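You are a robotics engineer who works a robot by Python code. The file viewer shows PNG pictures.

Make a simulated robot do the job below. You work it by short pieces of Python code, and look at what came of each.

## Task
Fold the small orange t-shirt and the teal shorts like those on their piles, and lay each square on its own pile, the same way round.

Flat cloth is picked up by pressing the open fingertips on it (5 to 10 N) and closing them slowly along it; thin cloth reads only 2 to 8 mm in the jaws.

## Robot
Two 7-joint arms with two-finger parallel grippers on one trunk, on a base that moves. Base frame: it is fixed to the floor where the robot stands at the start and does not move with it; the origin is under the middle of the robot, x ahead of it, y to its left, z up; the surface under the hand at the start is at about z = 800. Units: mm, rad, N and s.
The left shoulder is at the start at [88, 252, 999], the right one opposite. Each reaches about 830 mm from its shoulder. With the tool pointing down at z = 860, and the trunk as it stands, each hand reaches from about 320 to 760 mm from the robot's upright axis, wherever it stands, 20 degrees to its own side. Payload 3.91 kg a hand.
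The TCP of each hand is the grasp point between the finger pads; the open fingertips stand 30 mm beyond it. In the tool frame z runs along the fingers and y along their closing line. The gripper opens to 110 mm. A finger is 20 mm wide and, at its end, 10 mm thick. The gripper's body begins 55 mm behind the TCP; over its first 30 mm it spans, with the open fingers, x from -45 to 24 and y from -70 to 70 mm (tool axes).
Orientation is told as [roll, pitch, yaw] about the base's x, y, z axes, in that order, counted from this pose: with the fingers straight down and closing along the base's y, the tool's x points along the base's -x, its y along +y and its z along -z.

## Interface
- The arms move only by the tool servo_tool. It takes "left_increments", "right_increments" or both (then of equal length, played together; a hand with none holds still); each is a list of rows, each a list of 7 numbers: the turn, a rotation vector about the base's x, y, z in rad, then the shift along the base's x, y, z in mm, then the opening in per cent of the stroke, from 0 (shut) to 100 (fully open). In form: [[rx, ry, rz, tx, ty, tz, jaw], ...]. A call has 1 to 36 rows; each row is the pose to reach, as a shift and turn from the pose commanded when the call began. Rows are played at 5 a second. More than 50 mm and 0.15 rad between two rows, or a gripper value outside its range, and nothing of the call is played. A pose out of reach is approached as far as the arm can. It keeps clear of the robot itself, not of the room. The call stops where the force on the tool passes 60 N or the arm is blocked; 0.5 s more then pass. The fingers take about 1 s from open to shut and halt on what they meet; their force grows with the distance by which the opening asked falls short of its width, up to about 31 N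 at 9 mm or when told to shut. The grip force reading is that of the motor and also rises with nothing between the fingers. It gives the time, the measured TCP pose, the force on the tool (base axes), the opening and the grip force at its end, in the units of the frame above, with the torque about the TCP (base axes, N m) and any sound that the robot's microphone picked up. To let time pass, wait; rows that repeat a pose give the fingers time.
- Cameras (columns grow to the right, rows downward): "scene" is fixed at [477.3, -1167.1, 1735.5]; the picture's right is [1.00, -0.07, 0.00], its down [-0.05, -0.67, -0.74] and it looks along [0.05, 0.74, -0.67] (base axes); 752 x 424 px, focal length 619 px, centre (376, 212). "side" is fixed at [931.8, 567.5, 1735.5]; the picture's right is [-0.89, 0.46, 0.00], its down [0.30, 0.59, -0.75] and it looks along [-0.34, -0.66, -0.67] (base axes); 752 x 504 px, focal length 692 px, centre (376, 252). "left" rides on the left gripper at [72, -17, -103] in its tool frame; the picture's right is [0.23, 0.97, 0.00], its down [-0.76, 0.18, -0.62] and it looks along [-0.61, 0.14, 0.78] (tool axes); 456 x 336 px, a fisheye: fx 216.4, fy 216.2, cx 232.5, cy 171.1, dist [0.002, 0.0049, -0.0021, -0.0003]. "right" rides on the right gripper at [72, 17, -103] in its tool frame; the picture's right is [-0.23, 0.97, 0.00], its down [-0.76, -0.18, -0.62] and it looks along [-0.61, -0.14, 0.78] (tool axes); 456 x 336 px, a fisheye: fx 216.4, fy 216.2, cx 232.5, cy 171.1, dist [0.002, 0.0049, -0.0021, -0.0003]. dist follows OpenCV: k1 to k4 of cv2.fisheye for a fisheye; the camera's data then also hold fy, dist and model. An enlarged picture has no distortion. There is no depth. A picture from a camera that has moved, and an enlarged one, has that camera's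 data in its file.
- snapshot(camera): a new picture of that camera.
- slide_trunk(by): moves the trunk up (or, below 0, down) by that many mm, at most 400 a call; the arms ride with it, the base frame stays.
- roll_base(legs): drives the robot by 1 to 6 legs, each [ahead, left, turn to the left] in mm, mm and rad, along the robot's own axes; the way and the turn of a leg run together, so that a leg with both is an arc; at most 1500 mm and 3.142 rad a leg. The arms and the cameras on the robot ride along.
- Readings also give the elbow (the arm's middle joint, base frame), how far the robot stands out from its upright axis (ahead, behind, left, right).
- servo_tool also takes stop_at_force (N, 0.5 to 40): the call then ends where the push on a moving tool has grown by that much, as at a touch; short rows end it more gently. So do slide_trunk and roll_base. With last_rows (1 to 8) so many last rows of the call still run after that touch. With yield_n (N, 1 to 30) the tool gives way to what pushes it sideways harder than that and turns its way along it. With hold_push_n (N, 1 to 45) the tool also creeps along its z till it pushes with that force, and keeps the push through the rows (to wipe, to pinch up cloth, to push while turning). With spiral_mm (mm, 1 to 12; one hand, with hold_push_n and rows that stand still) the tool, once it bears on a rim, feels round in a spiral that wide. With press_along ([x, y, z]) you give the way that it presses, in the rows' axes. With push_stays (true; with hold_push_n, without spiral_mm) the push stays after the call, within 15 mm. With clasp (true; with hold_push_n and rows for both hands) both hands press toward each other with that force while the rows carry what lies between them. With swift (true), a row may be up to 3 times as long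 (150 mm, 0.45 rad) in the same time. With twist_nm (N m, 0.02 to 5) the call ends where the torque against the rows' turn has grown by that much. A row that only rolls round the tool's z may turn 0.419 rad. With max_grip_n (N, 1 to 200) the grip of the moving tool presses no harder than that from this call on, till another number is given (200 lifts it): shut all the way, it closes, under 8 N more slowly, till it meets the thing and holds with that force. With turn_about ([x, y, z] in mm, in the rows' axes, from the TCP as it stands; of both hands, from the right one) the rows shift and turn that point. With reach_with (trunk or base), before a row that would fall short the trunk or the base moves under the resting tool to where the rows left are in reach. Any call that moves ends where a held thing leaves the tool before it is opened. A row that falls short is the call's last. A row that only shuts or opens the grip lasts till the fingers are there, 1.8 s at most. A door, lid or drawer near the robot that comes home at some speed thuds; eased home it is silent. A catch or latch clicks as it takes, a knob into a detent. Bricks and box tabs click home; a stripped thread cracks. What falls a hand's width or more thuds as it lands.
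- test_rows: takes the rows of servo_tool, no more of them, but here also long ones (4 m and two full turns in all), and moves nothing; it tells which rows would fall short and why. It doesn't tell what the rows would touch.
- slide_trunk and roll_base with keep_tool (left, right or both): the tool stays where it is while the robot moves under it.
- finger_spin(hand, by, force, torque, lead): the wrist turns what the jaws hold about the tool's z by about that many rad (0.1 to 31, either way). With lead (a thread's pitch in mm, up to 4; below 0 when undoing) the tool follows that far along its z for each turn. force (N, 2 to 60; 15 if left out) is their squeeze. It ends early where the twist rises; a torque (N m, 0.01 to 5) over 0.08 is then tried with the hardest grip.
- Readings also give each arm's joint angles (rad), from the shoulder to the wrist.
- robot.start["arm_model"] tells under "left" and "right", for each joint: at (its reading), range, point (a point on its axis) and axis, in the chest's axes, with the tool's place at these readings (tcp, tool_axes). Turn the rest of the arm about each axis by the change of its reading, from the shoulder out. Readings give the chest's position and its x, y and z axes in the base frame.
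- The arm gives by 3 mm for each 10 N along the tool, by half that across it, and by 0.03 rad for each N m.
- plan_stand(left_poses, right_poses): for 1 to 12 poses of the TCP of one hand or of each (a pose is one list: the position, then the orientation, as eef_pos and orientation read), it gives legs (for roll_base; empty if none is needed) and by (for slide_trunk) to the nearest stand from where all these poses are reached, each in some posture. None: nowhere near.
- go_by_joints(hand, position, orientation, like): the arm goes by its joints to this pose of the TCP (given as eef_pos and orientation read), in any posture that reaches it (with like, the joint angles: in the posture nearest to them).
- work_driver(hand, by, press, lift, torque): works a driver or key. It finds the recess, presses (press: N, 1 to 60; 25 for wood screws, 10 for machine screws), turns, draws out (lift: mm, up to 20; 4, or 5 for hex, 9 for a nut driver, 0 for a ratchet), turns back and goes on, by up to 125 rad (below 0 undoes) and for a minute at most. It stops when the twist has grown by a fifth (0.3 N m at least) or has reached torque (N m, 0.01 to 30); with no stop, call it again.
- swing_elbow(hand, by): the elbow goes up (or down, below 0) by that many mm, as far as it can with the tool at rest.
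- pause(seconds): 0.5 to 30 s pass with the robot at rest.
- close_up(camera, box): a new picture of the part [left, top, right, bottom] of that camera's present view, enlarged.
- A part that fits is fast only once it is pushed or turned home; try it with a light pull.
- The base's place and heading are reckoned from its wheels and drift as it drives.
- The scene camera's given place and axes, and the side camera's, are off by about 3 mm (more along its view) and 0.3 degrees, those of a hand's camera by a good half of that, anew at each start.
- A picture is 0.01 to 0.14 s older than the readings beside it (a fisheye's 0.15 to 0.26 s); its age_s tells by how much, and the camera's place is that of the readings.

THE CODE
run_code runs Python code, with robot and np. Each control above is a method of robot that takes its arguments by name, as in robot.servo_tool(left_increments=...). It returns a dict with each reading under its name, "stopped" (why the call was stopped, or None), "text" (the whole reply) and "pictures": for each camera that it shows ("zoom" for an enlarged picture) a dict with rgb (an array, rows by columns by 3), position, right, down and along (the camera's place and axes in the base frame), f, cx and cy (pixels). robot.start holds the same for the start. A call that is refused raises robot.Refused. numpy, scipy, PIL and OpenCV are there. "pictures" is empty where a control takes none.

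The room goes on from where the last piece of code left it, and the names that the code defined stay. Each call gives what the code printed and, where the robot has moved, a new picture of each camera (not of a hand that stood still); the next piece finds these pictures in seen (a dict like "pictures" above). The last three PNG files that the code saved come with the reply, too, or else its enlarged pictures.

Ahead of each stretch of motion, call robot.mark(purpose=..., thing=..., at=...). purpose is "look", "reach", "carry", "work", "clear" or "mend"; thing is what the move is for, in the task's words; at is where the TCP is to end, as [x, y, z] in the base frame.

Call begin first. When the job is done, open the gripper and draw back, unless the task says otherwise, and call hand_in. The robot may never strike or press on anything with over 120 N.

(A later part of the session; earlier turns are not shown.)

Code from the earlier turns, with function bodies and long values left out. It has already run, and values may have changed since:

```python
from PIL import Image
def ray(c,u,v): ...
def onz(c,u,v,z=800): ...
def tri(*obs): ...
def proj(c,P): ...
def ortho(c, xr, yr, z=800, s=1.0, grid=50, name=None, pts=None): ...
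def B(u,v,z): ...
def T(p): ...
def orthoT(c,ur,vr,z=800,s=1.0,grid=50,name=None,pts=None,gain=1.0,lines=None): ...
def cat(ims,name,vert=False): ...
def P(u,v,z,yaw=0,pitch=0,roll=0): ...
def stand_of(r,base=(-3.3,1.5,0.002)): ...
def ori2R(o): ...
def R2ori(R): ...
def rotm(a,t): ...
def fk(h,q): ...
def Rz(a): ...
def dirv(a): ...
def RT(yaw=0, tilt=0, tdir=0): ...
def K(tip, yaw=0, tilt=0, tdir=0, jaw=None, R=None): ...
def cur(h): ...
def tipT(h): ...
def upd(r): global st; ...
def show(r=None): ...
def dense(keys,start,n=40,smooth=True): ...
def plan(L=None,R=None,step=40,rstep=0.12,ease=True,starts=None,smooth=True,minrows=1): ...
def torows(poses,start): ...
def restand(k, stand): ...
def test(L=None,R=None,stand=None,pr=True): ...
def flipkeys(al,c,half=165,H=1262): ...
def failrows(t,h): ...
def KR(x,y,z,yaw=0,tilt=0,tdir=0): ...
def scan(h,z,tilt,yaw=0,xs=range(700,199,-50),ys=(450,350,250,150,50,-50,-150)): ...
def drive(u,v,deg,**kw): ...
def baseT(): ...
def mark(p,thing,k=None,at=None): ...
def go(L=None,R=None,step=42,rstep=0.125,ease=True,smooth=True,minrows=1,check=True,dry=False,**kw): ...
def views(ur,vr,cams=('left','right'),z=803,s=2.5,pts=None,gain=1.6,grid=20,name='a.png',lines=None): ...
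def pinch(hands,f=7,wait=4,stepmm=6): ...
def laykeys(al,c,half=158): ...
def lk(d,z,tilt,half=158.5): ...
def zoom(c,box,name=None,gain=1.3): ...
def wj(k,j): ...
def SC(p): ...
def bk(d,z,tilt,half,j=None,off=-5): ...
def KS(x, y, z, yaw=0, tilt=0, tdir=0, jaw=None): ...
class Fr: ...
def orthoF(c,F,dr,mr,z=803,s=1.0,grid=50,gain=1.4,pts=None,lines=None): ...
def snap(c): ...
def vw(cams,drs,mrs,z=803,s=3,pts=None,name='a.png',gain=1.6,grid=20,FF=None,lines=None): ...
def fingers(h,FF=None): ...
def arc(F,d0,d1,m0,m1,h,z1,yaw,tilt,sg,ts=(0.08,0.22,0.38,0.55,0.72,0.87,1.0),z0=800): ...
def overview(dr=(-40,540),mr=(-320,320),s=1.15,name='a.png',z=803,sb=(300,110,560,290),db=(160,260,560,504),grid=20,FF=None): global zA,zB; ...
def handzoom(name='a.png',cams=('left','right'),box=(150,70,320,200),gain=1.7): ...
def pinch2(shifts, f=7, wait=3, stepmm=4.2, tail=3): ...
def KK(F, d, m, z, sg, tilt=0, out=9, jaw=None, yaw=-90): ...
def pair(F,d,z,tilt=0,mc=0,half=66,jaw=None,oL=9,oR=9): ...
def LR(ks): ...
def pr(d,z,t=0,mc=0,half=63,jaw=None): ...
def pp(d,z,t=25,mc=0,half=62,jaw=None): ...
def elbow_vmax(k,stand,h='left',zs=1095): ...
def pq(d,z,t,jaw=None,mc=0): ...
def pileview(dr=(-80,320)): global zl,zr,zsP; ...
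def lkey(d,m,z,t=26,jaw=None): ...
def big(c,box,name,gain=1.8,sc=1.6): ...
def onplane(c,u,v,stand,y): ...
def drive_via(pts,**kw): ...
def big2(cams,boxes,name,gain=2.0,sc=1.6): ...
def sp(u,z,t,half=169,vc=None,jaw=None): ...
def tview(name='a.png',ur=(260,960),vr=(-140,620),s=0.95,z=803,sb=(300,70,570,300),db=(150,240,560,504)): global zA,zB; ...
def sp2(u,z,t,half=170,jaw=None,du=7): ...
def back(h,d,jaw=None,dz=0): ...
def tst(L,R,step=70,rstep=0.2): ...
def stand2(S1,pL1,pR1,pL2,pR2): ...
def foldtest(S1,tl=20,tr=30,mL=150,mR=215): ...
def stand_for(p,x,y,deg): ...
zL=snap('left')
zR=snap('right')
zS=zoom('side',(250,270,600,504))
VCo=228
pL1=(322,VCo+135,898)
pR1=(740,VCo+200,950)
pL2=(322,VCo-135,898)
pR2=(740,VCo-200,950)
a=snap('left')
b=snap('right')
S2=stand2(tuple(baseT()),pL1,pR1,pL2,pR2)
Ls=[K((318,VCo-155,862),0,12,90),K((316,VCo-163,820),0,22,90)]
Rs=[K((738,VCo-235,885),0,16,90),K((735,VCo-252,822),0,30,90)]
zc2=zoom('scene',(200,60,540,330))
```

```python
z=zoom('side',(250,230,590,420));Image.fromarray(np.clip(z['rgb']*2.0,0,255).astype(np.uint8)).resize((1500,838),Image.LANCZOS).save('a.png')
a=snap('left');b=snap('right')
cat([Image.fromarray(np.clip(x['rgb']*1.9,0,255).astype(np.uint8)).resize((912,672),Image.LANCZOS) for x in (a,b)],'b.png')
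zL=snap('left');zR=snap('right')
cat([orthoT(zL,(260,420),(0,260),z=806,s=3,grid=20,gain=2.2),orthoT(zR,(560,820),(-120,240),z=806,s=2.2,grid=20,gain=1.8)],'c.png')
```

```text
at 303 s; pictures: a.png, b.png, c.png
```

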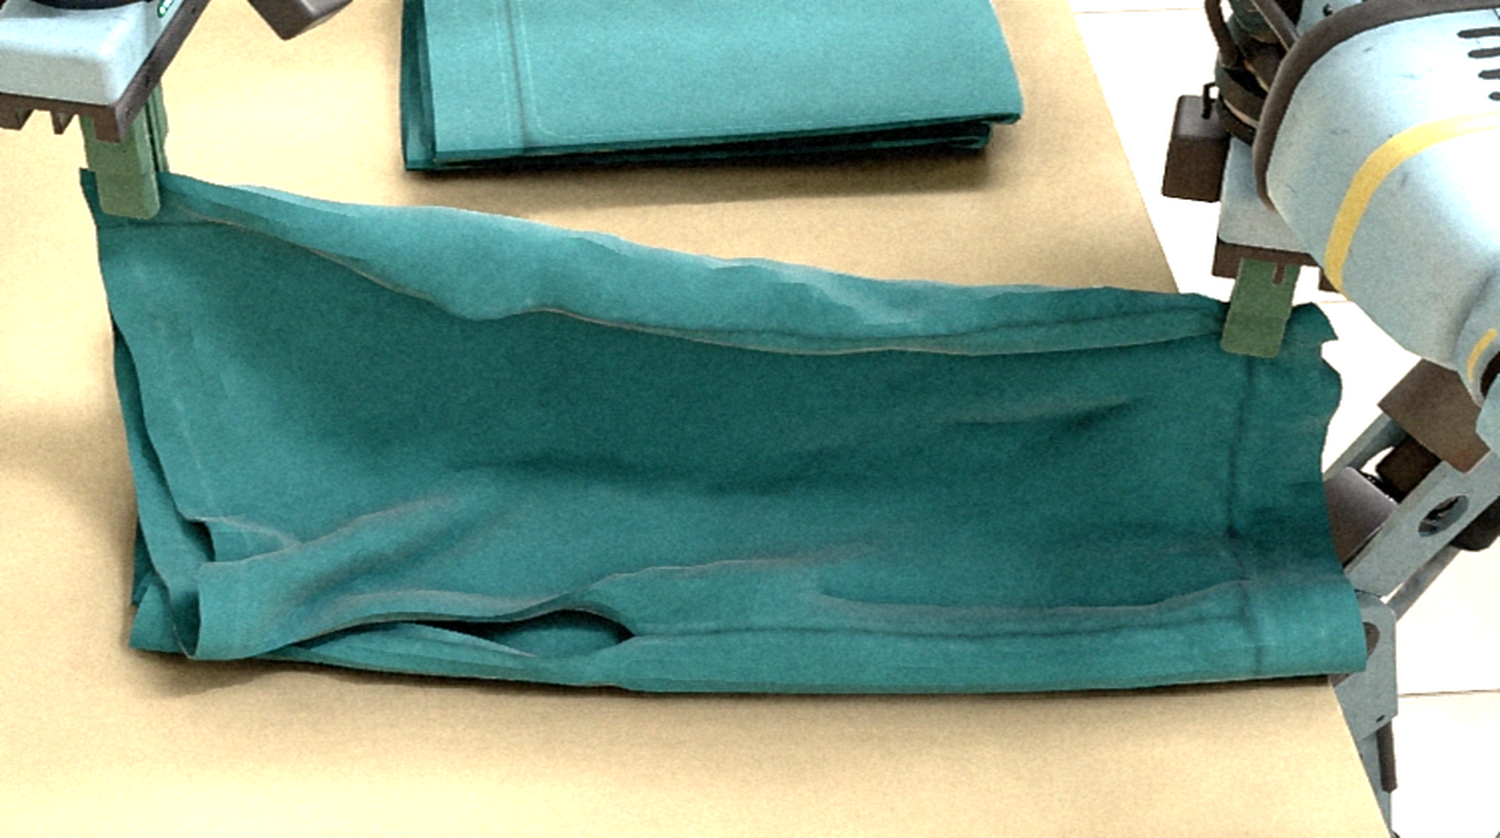

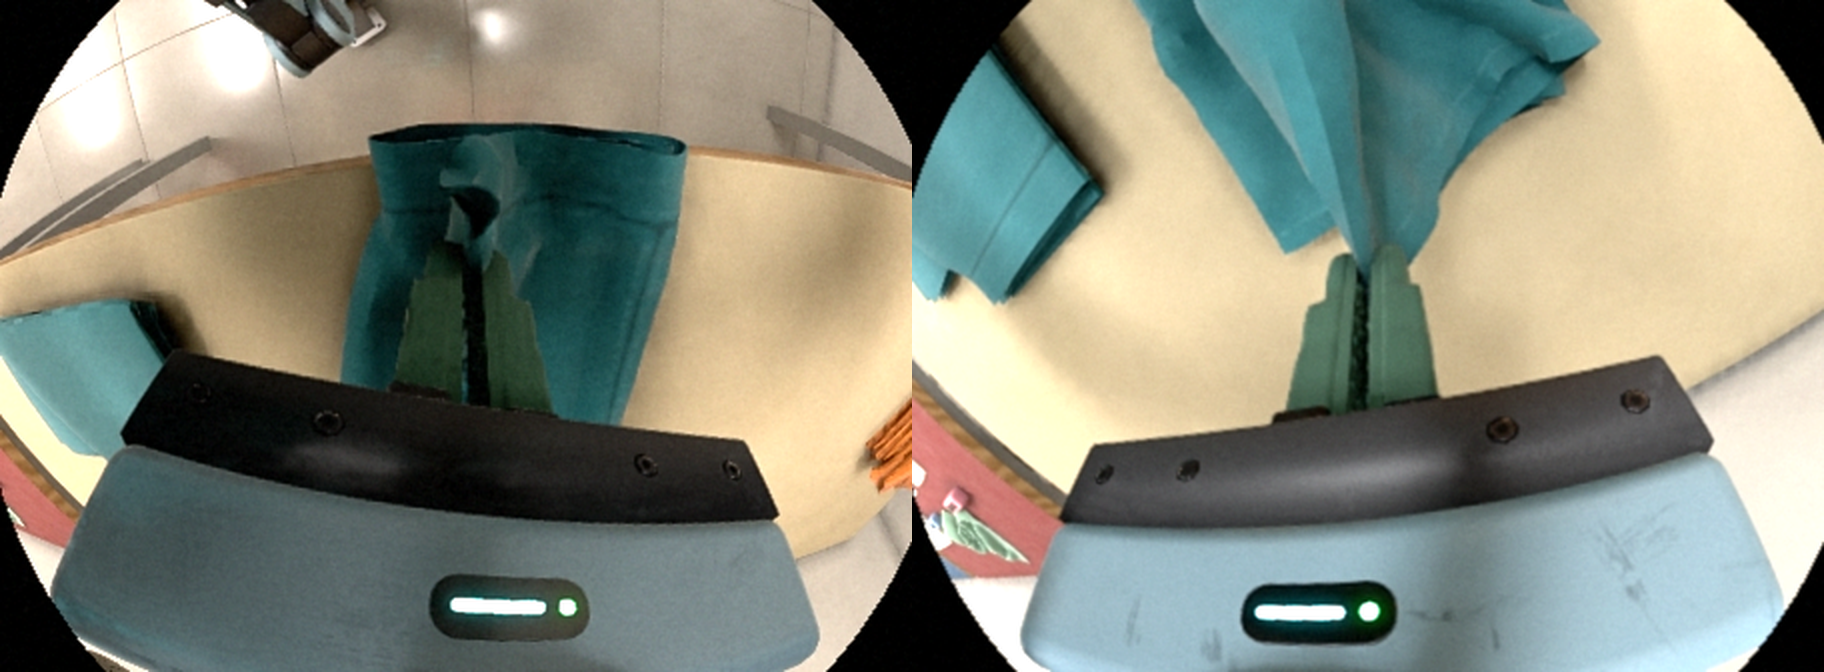

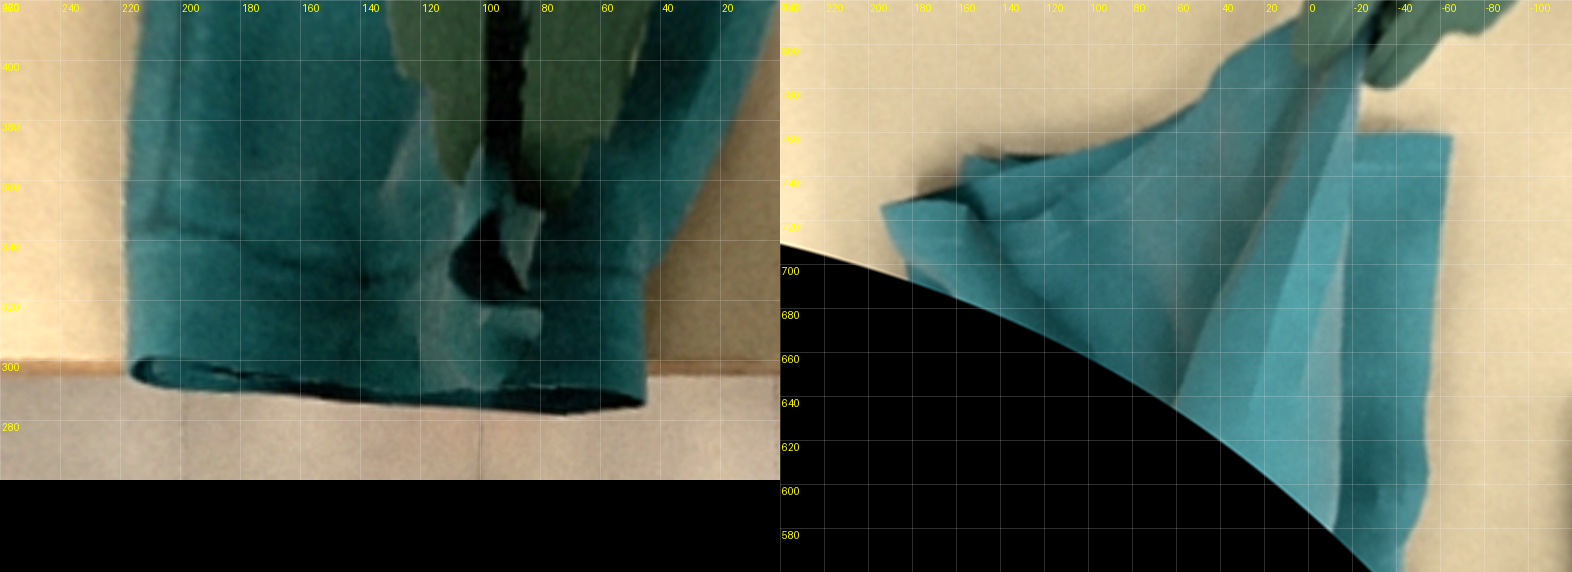

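```python
Lu=[K((321,150,948),0,0,90),K((322,226,980),0,0,90)]
Ru=[K((736,110,1015),0,18,70),K((734,218,1056),0,38,65)]
Ld=[K((320,152,914),0,5,90),K((318,100,856),0,14,90),K((316,70,822),0,22,90)]
Rd=[K((735,128,975),0,33,75),K((735,40,886),0,30,90),K((735,-20,824),0,30,90)]
print(tst(Lu+Ld,Ru+Rd,40,0.12))
```

```text
(15, 'every row is in reach')
at 303 s; pictures: scene, side
```

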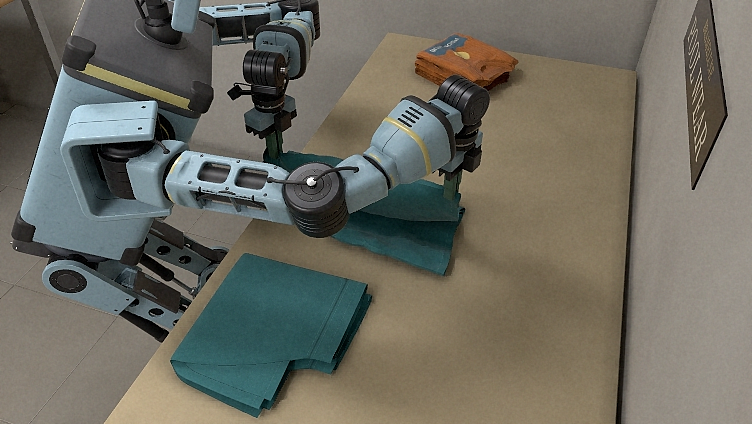

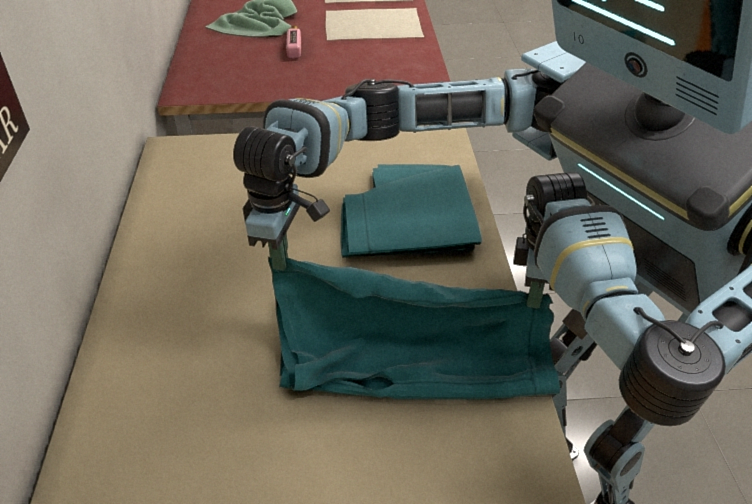

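```python
mark('mend','teal shorts',Ru[-1])
go(Lu,Ru,step=36);show()
z=zoom('side',(200,230,600,460));Image.fromarray(np.clip(z['rgb']*2.0,0,255).astype(np.uint8)).resize((1500,862),Image.LANCZOS).save('a.png')
zc2=zoom('scene',(200,60,540,330));Image.fromarray(np.clip(zc2['rgb']*1.8,0,255).astype(np.uint8)).resize((1200,953),Image.LANCZOS).save('c.png')
zL=snap('left');zR=snap('right')
cat([orthoT(zL,(260,420),(0,300),z=806,s=3,grid=20,gain=2.2),orthoT(zR,(520,820),(-120,280),z=806,s=2.,grid=20,gain=1.8)],'b.png')
```

```text
t 304.8 stopped: None base [21.4, -62.8, 0.112]
  left tip [322.4 226.3 980.1] F [0.7, -0.3, -0.3] w 4.3 g 31.1 q [ 2.22  0.56 -1.34  2.16  1.82 -1.76  1.12] elb [ 163.  482. 1136.]
  right tip [ 734.5  218.5 1055.4] F [-0.4, 0.4, -1.1] w 2.9 g 6.2 q [ 2.1   0.37 -1.1   1.14 -1.84  1.34 -1.91] elb [ 556. -161. 1107.]
at 306 s; pictures: scene, right, left, side, a.png, c.png, b.png
```

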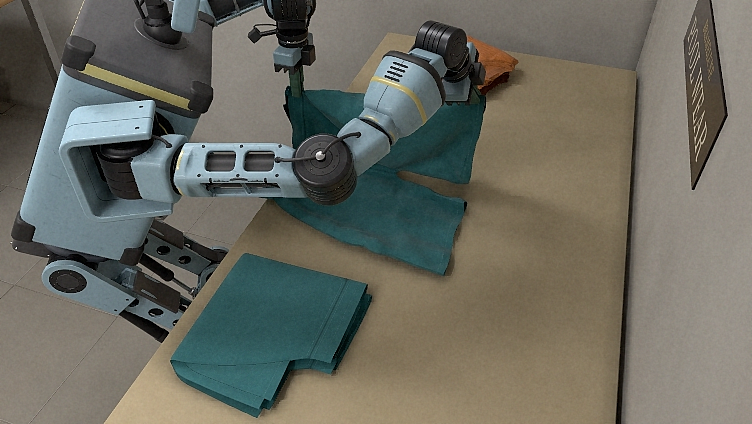

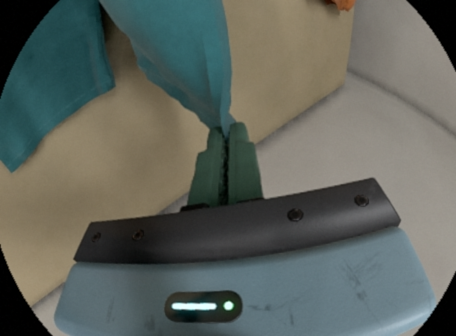

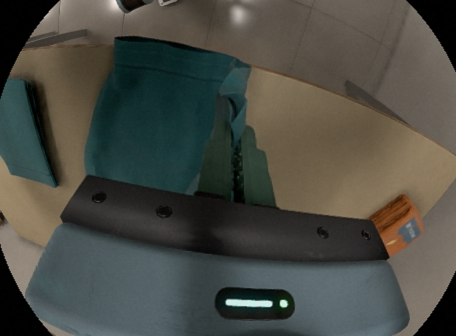

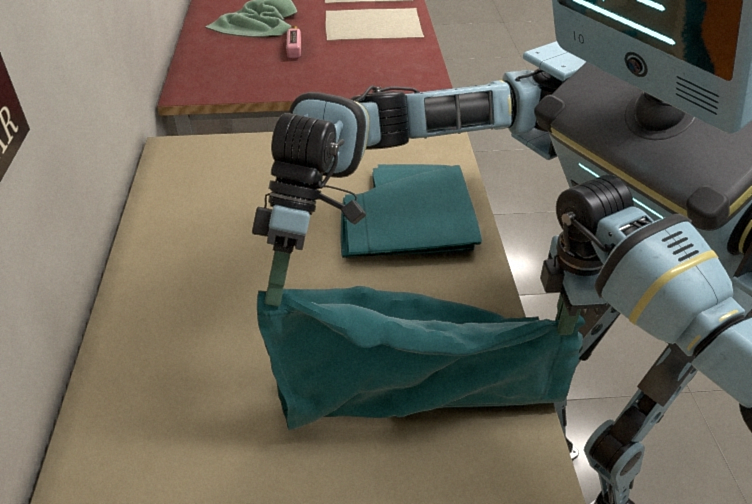

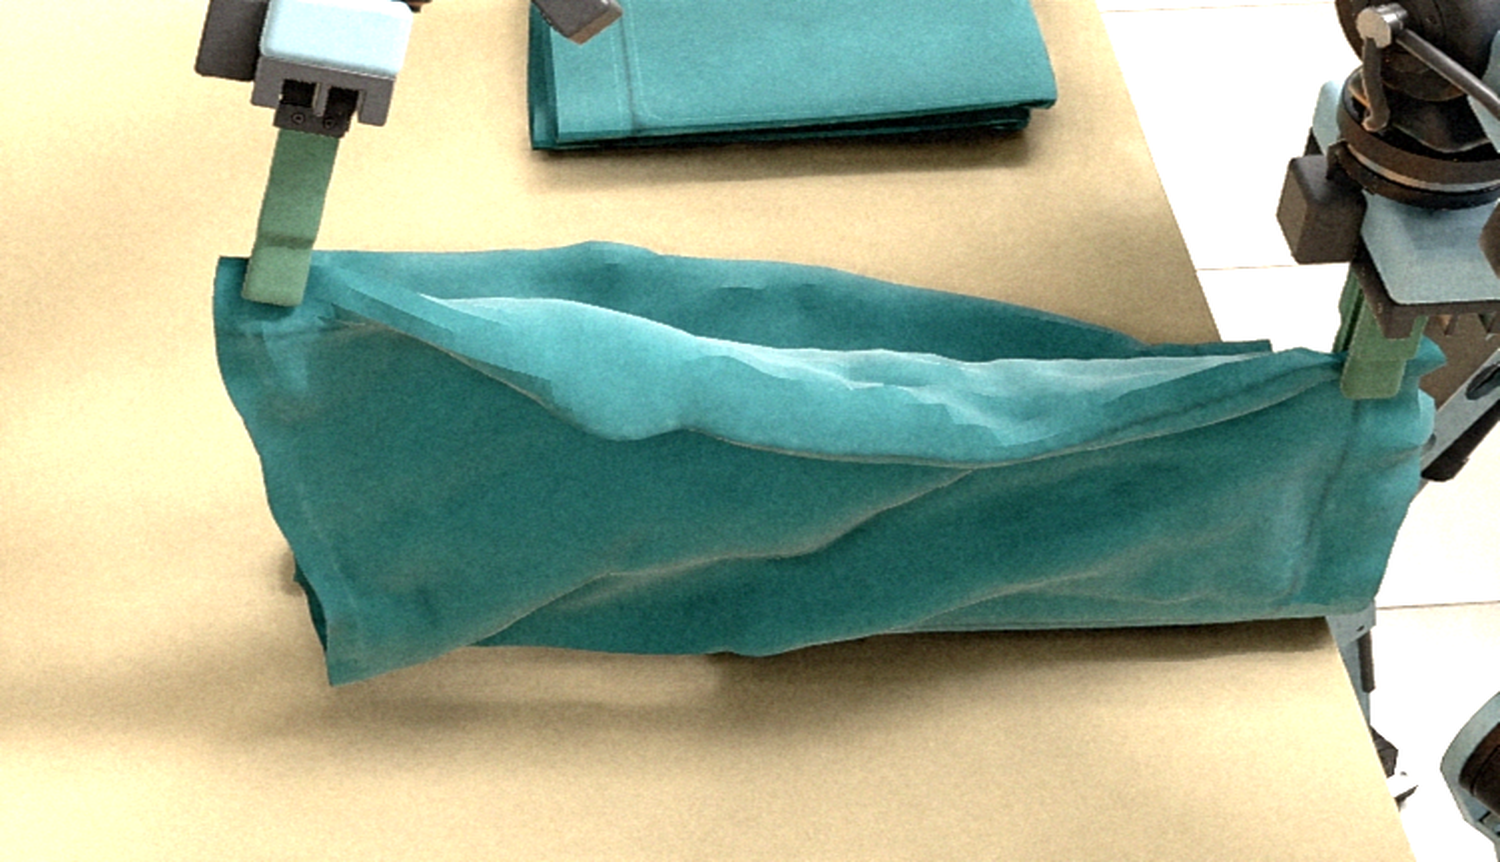

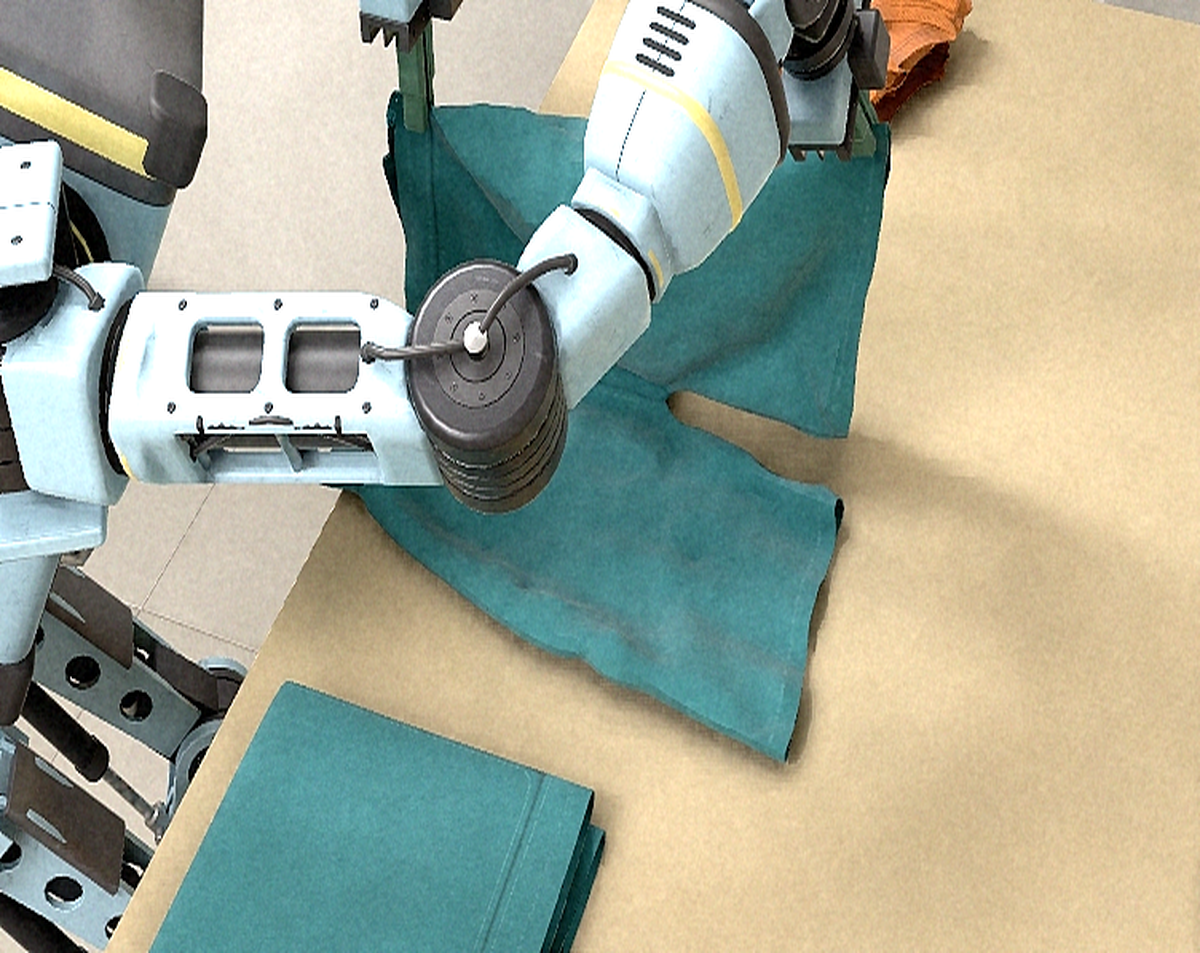

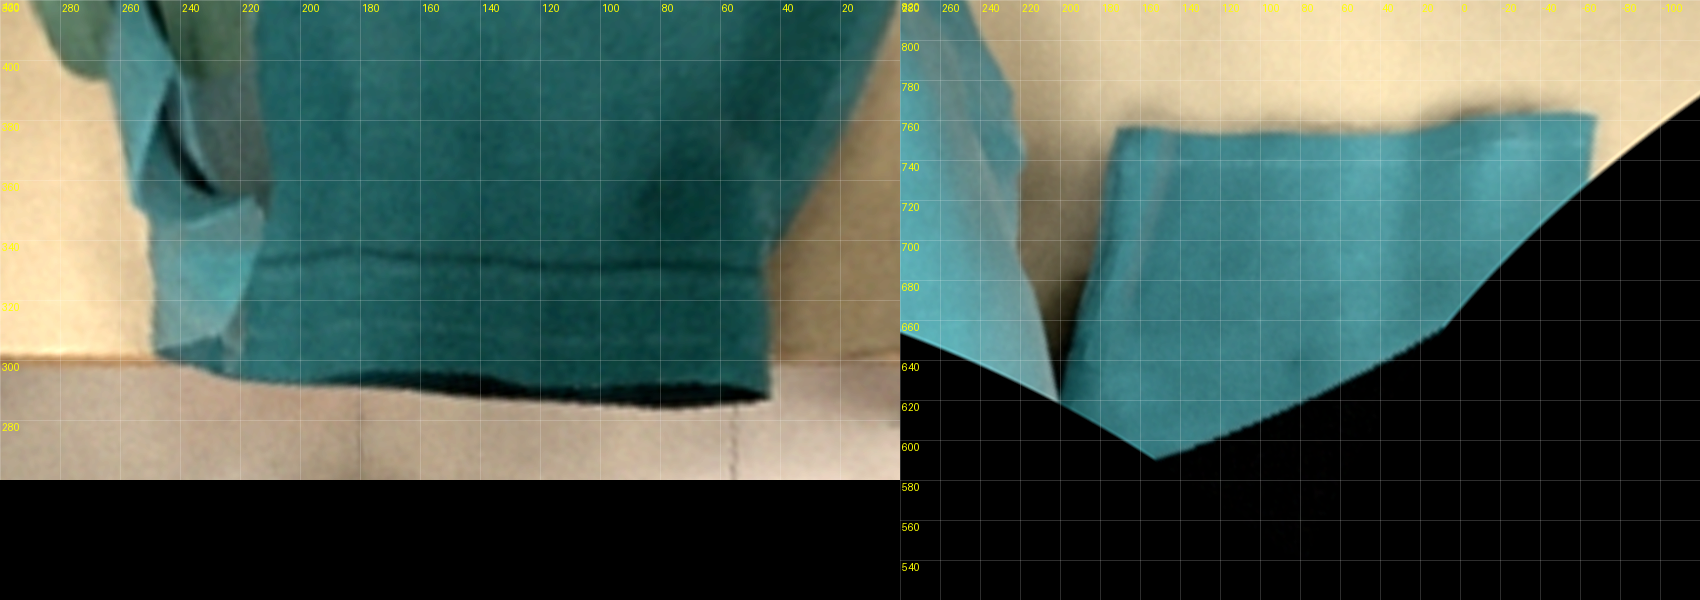

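```python
Ld=[K((321,210,957),0,0,90),K((320,154,907),0,6,90),K((318,102,852),0,14,90),K((316,72,822),0,22,90)]
Rd=[K((736,198,1030),0,37,67),K((738,128,966),0,33,75),K((738,42,880),0,30,90),K((738,-16,824),0,30,90)]
mark('work','teal shorts',Rd[-1])
go(Ld,Rd,step=28);show()
z=zoom('side',(230,230,600,440));Image.fromarray(np.clip(z['rgb']*2.0,0,255).astype(np.uint8)).resize((1500,851),Image.LANCZOS).save('a.png')
zL=snap('left');zR=snap('right')
cat([orthoT(zL,(260,420),(0,260),z=808,s=3,grid=20,gain=2.2),orthoT(zR,(560,820),(-120,240),z=808,s=2.2,grid=20,gain=1.8)],'b.png')
tview('c.png',ur=(240,860),vr=(-160,320),s=1.4,z=808,sb=(230,120,520,330),db=(230,230,600,440))
```

```text
t 309.5 stopped: None base [21.4, -62.8, 0.112]
  left tip [316.3  72.1 822.5] F [0.7, -0.1, 0.1] w 4.3 g 31.1 q [ 2.14 -0.16 -1.8   1.98  1.54 -1.71  1.63] elb [ 306.  291. 1099.]
  right tip [737.5 -15.7 824.7] F [-0.7, 1.1, -0.4] w 2.9 g 6.6 q [ 1.6   0.92 -1.03  1.43 -1.56  1.24 -2.26] elb [ 530. -352.  999.]
at 310 s; pictures: scene, right, left, side, a.png, b.png, c.png
```

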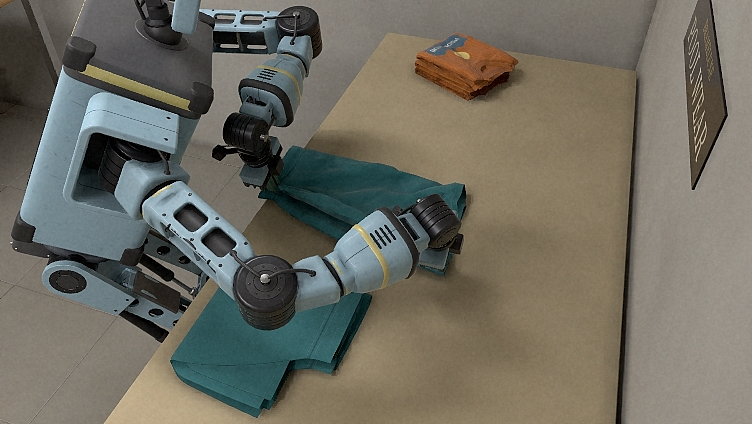

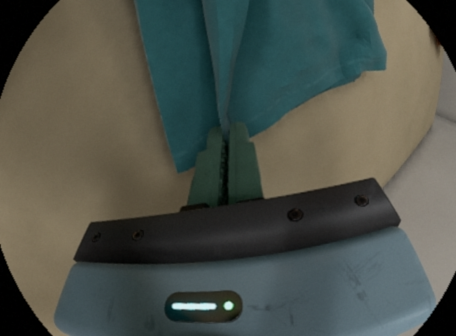

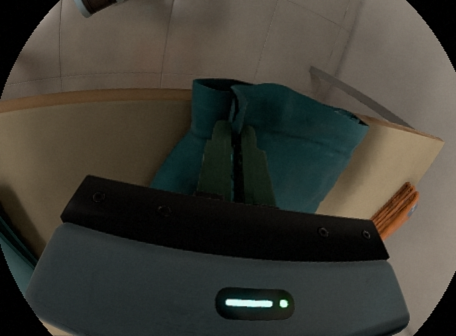

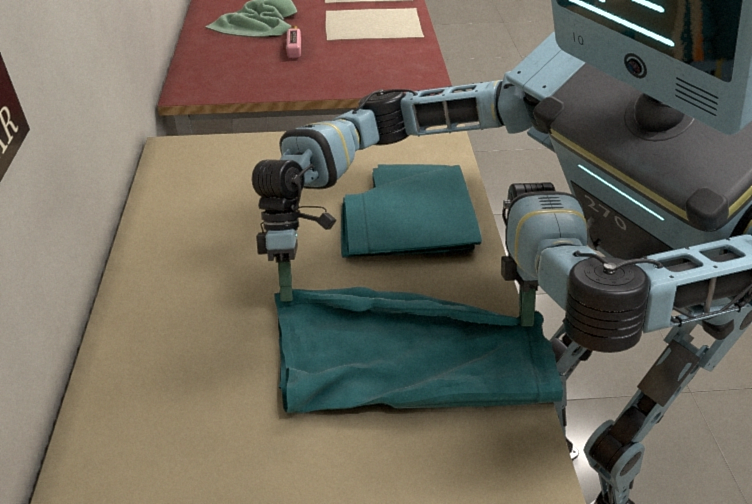

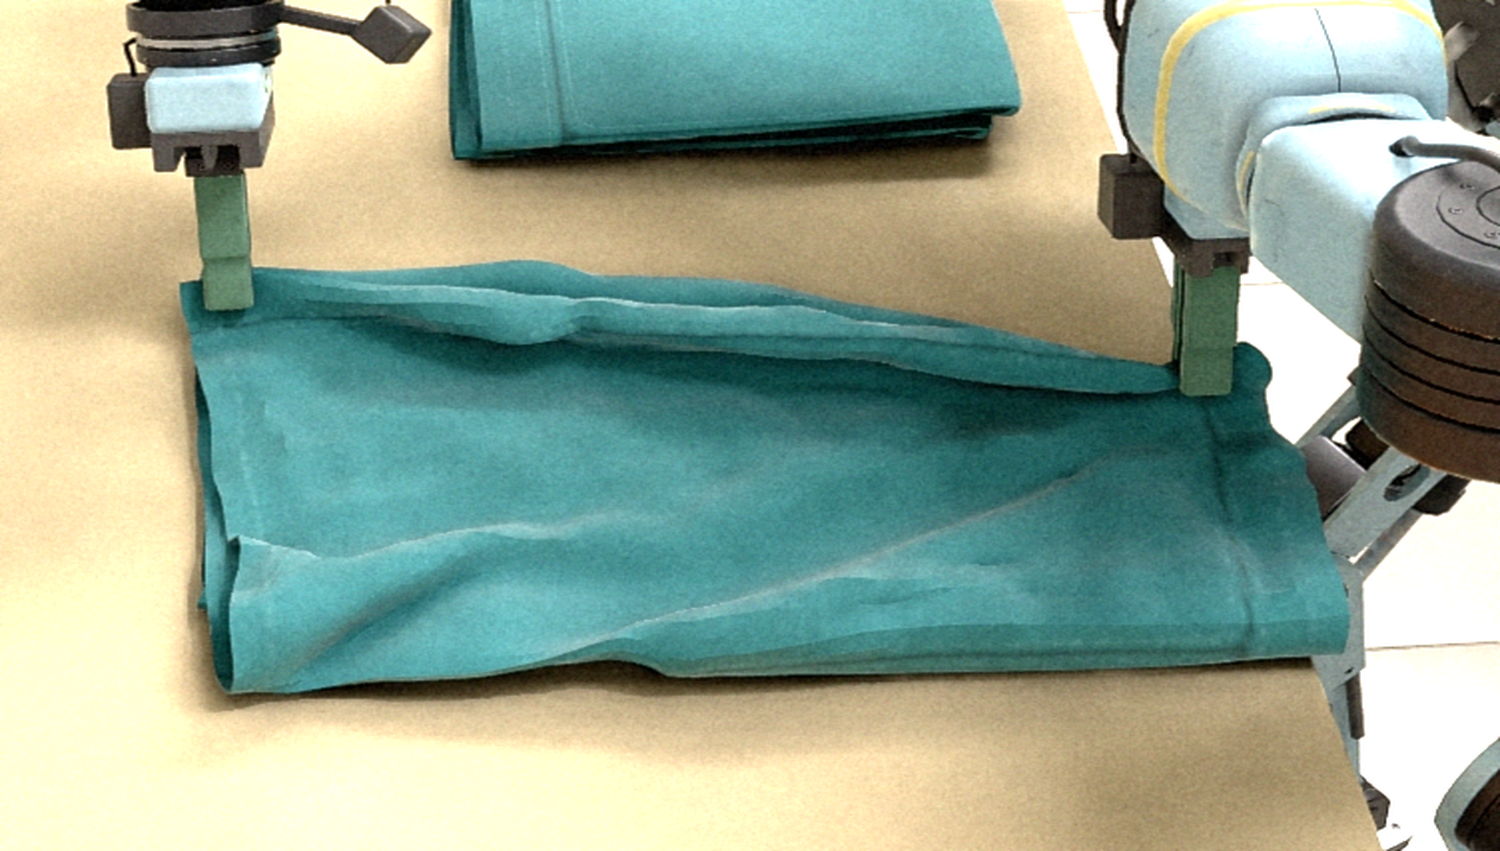

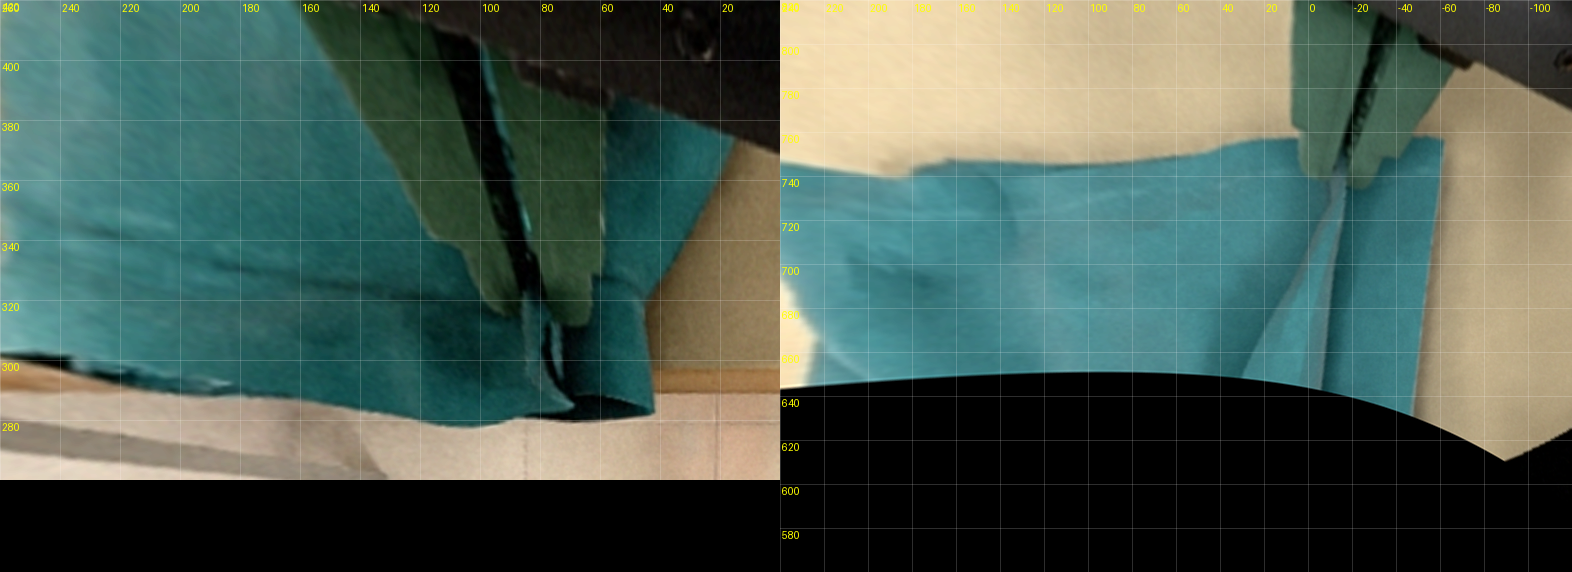

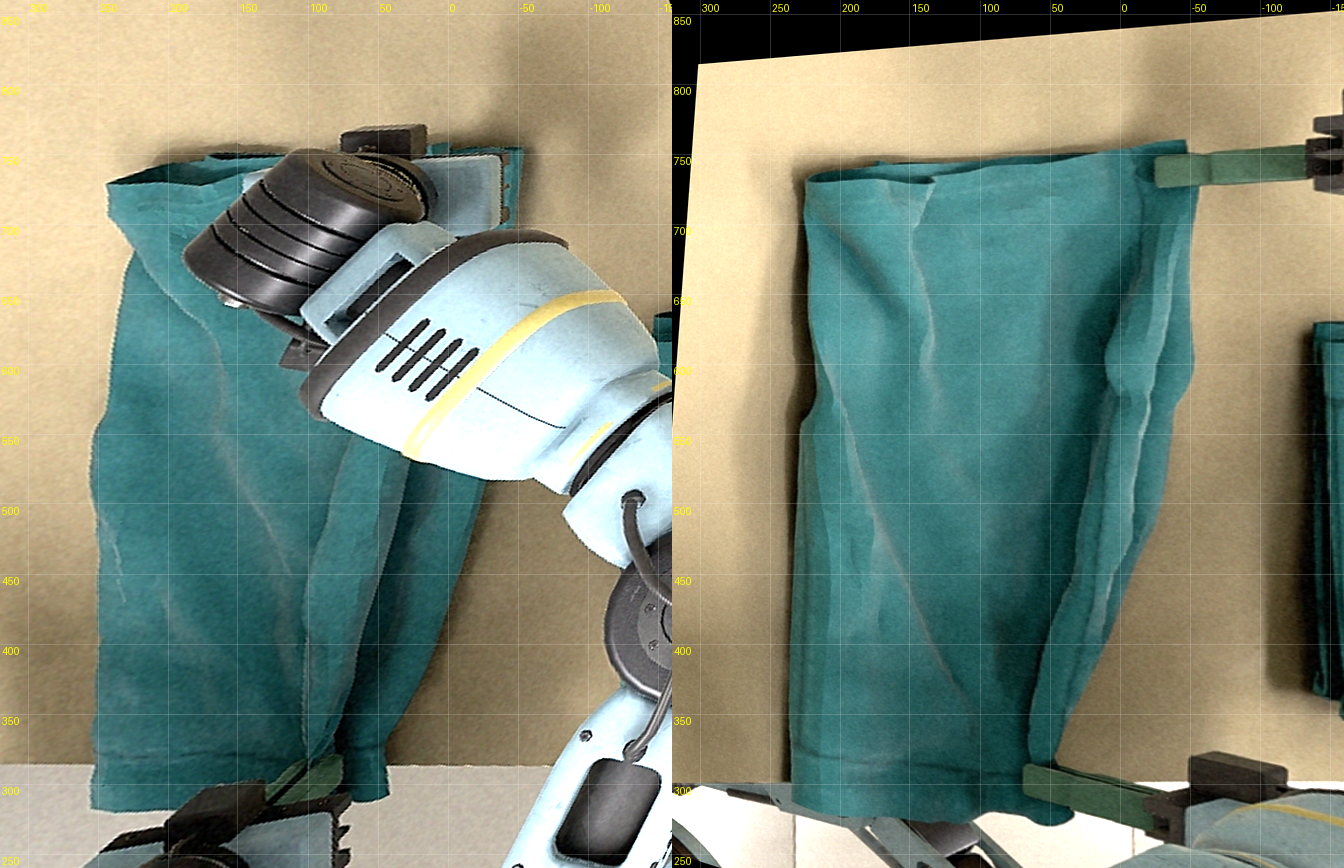

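```python
Ld=[K((318,62,815),0,30,90)];Rd=[K((740,-48,816),0,48,90)]
print(tst(Ld,Rd,20,0.08))
mark('work','teal shorts',Rd[-1])
go(Ld,Rd,step=14,rstep=0.08);show()
z=zoom('side',(230,230,600,440));Image.fromarray(np.clip(z['rgb']*2.0,0,255).astype(np.uint8)).resize((1500,851),Image.LANCZOS).save('a.png')
zL=snap('left');zR=snap('right')
cat([orthoT(zL,(260,420),(0,260),z=808,s=3,grid=20,gain=2.2),orthoT(zR,(560,820),(-120,240),z=808,s=2.2,grid=20,gain=1.8)],'b.png')
tview('c.png',ur=(240,860),vr=(-160,320),s=1.4,z=808,sb=(230,120,520,330),db=(230,230,600,440))
```

```text
(4, 'every row is in reach')
t 311.7 stopped: None base [21.4, -62.8, 0.112]
  left tip [317.5  61.7 814.9] F [1.6, -1.1, 0.5] w 4.3 g 30.6 q [ 2.04 -0.28 -1.81  1.87  1.49 -1.9   1.66] elb [ 313.  253. 1069.]
  right tip [739.4 -48.6 815.8] F [-1.2, 2.2, -0.2] w 2.9 g 6.4 q [ 1.34  1.04 -0.85  1.41 -1.24  1.02 -2.59] elb [ 497. -401.  981.]
at 312 s; pictures: scene, right, left, side, a.png, b.png, c.png
```

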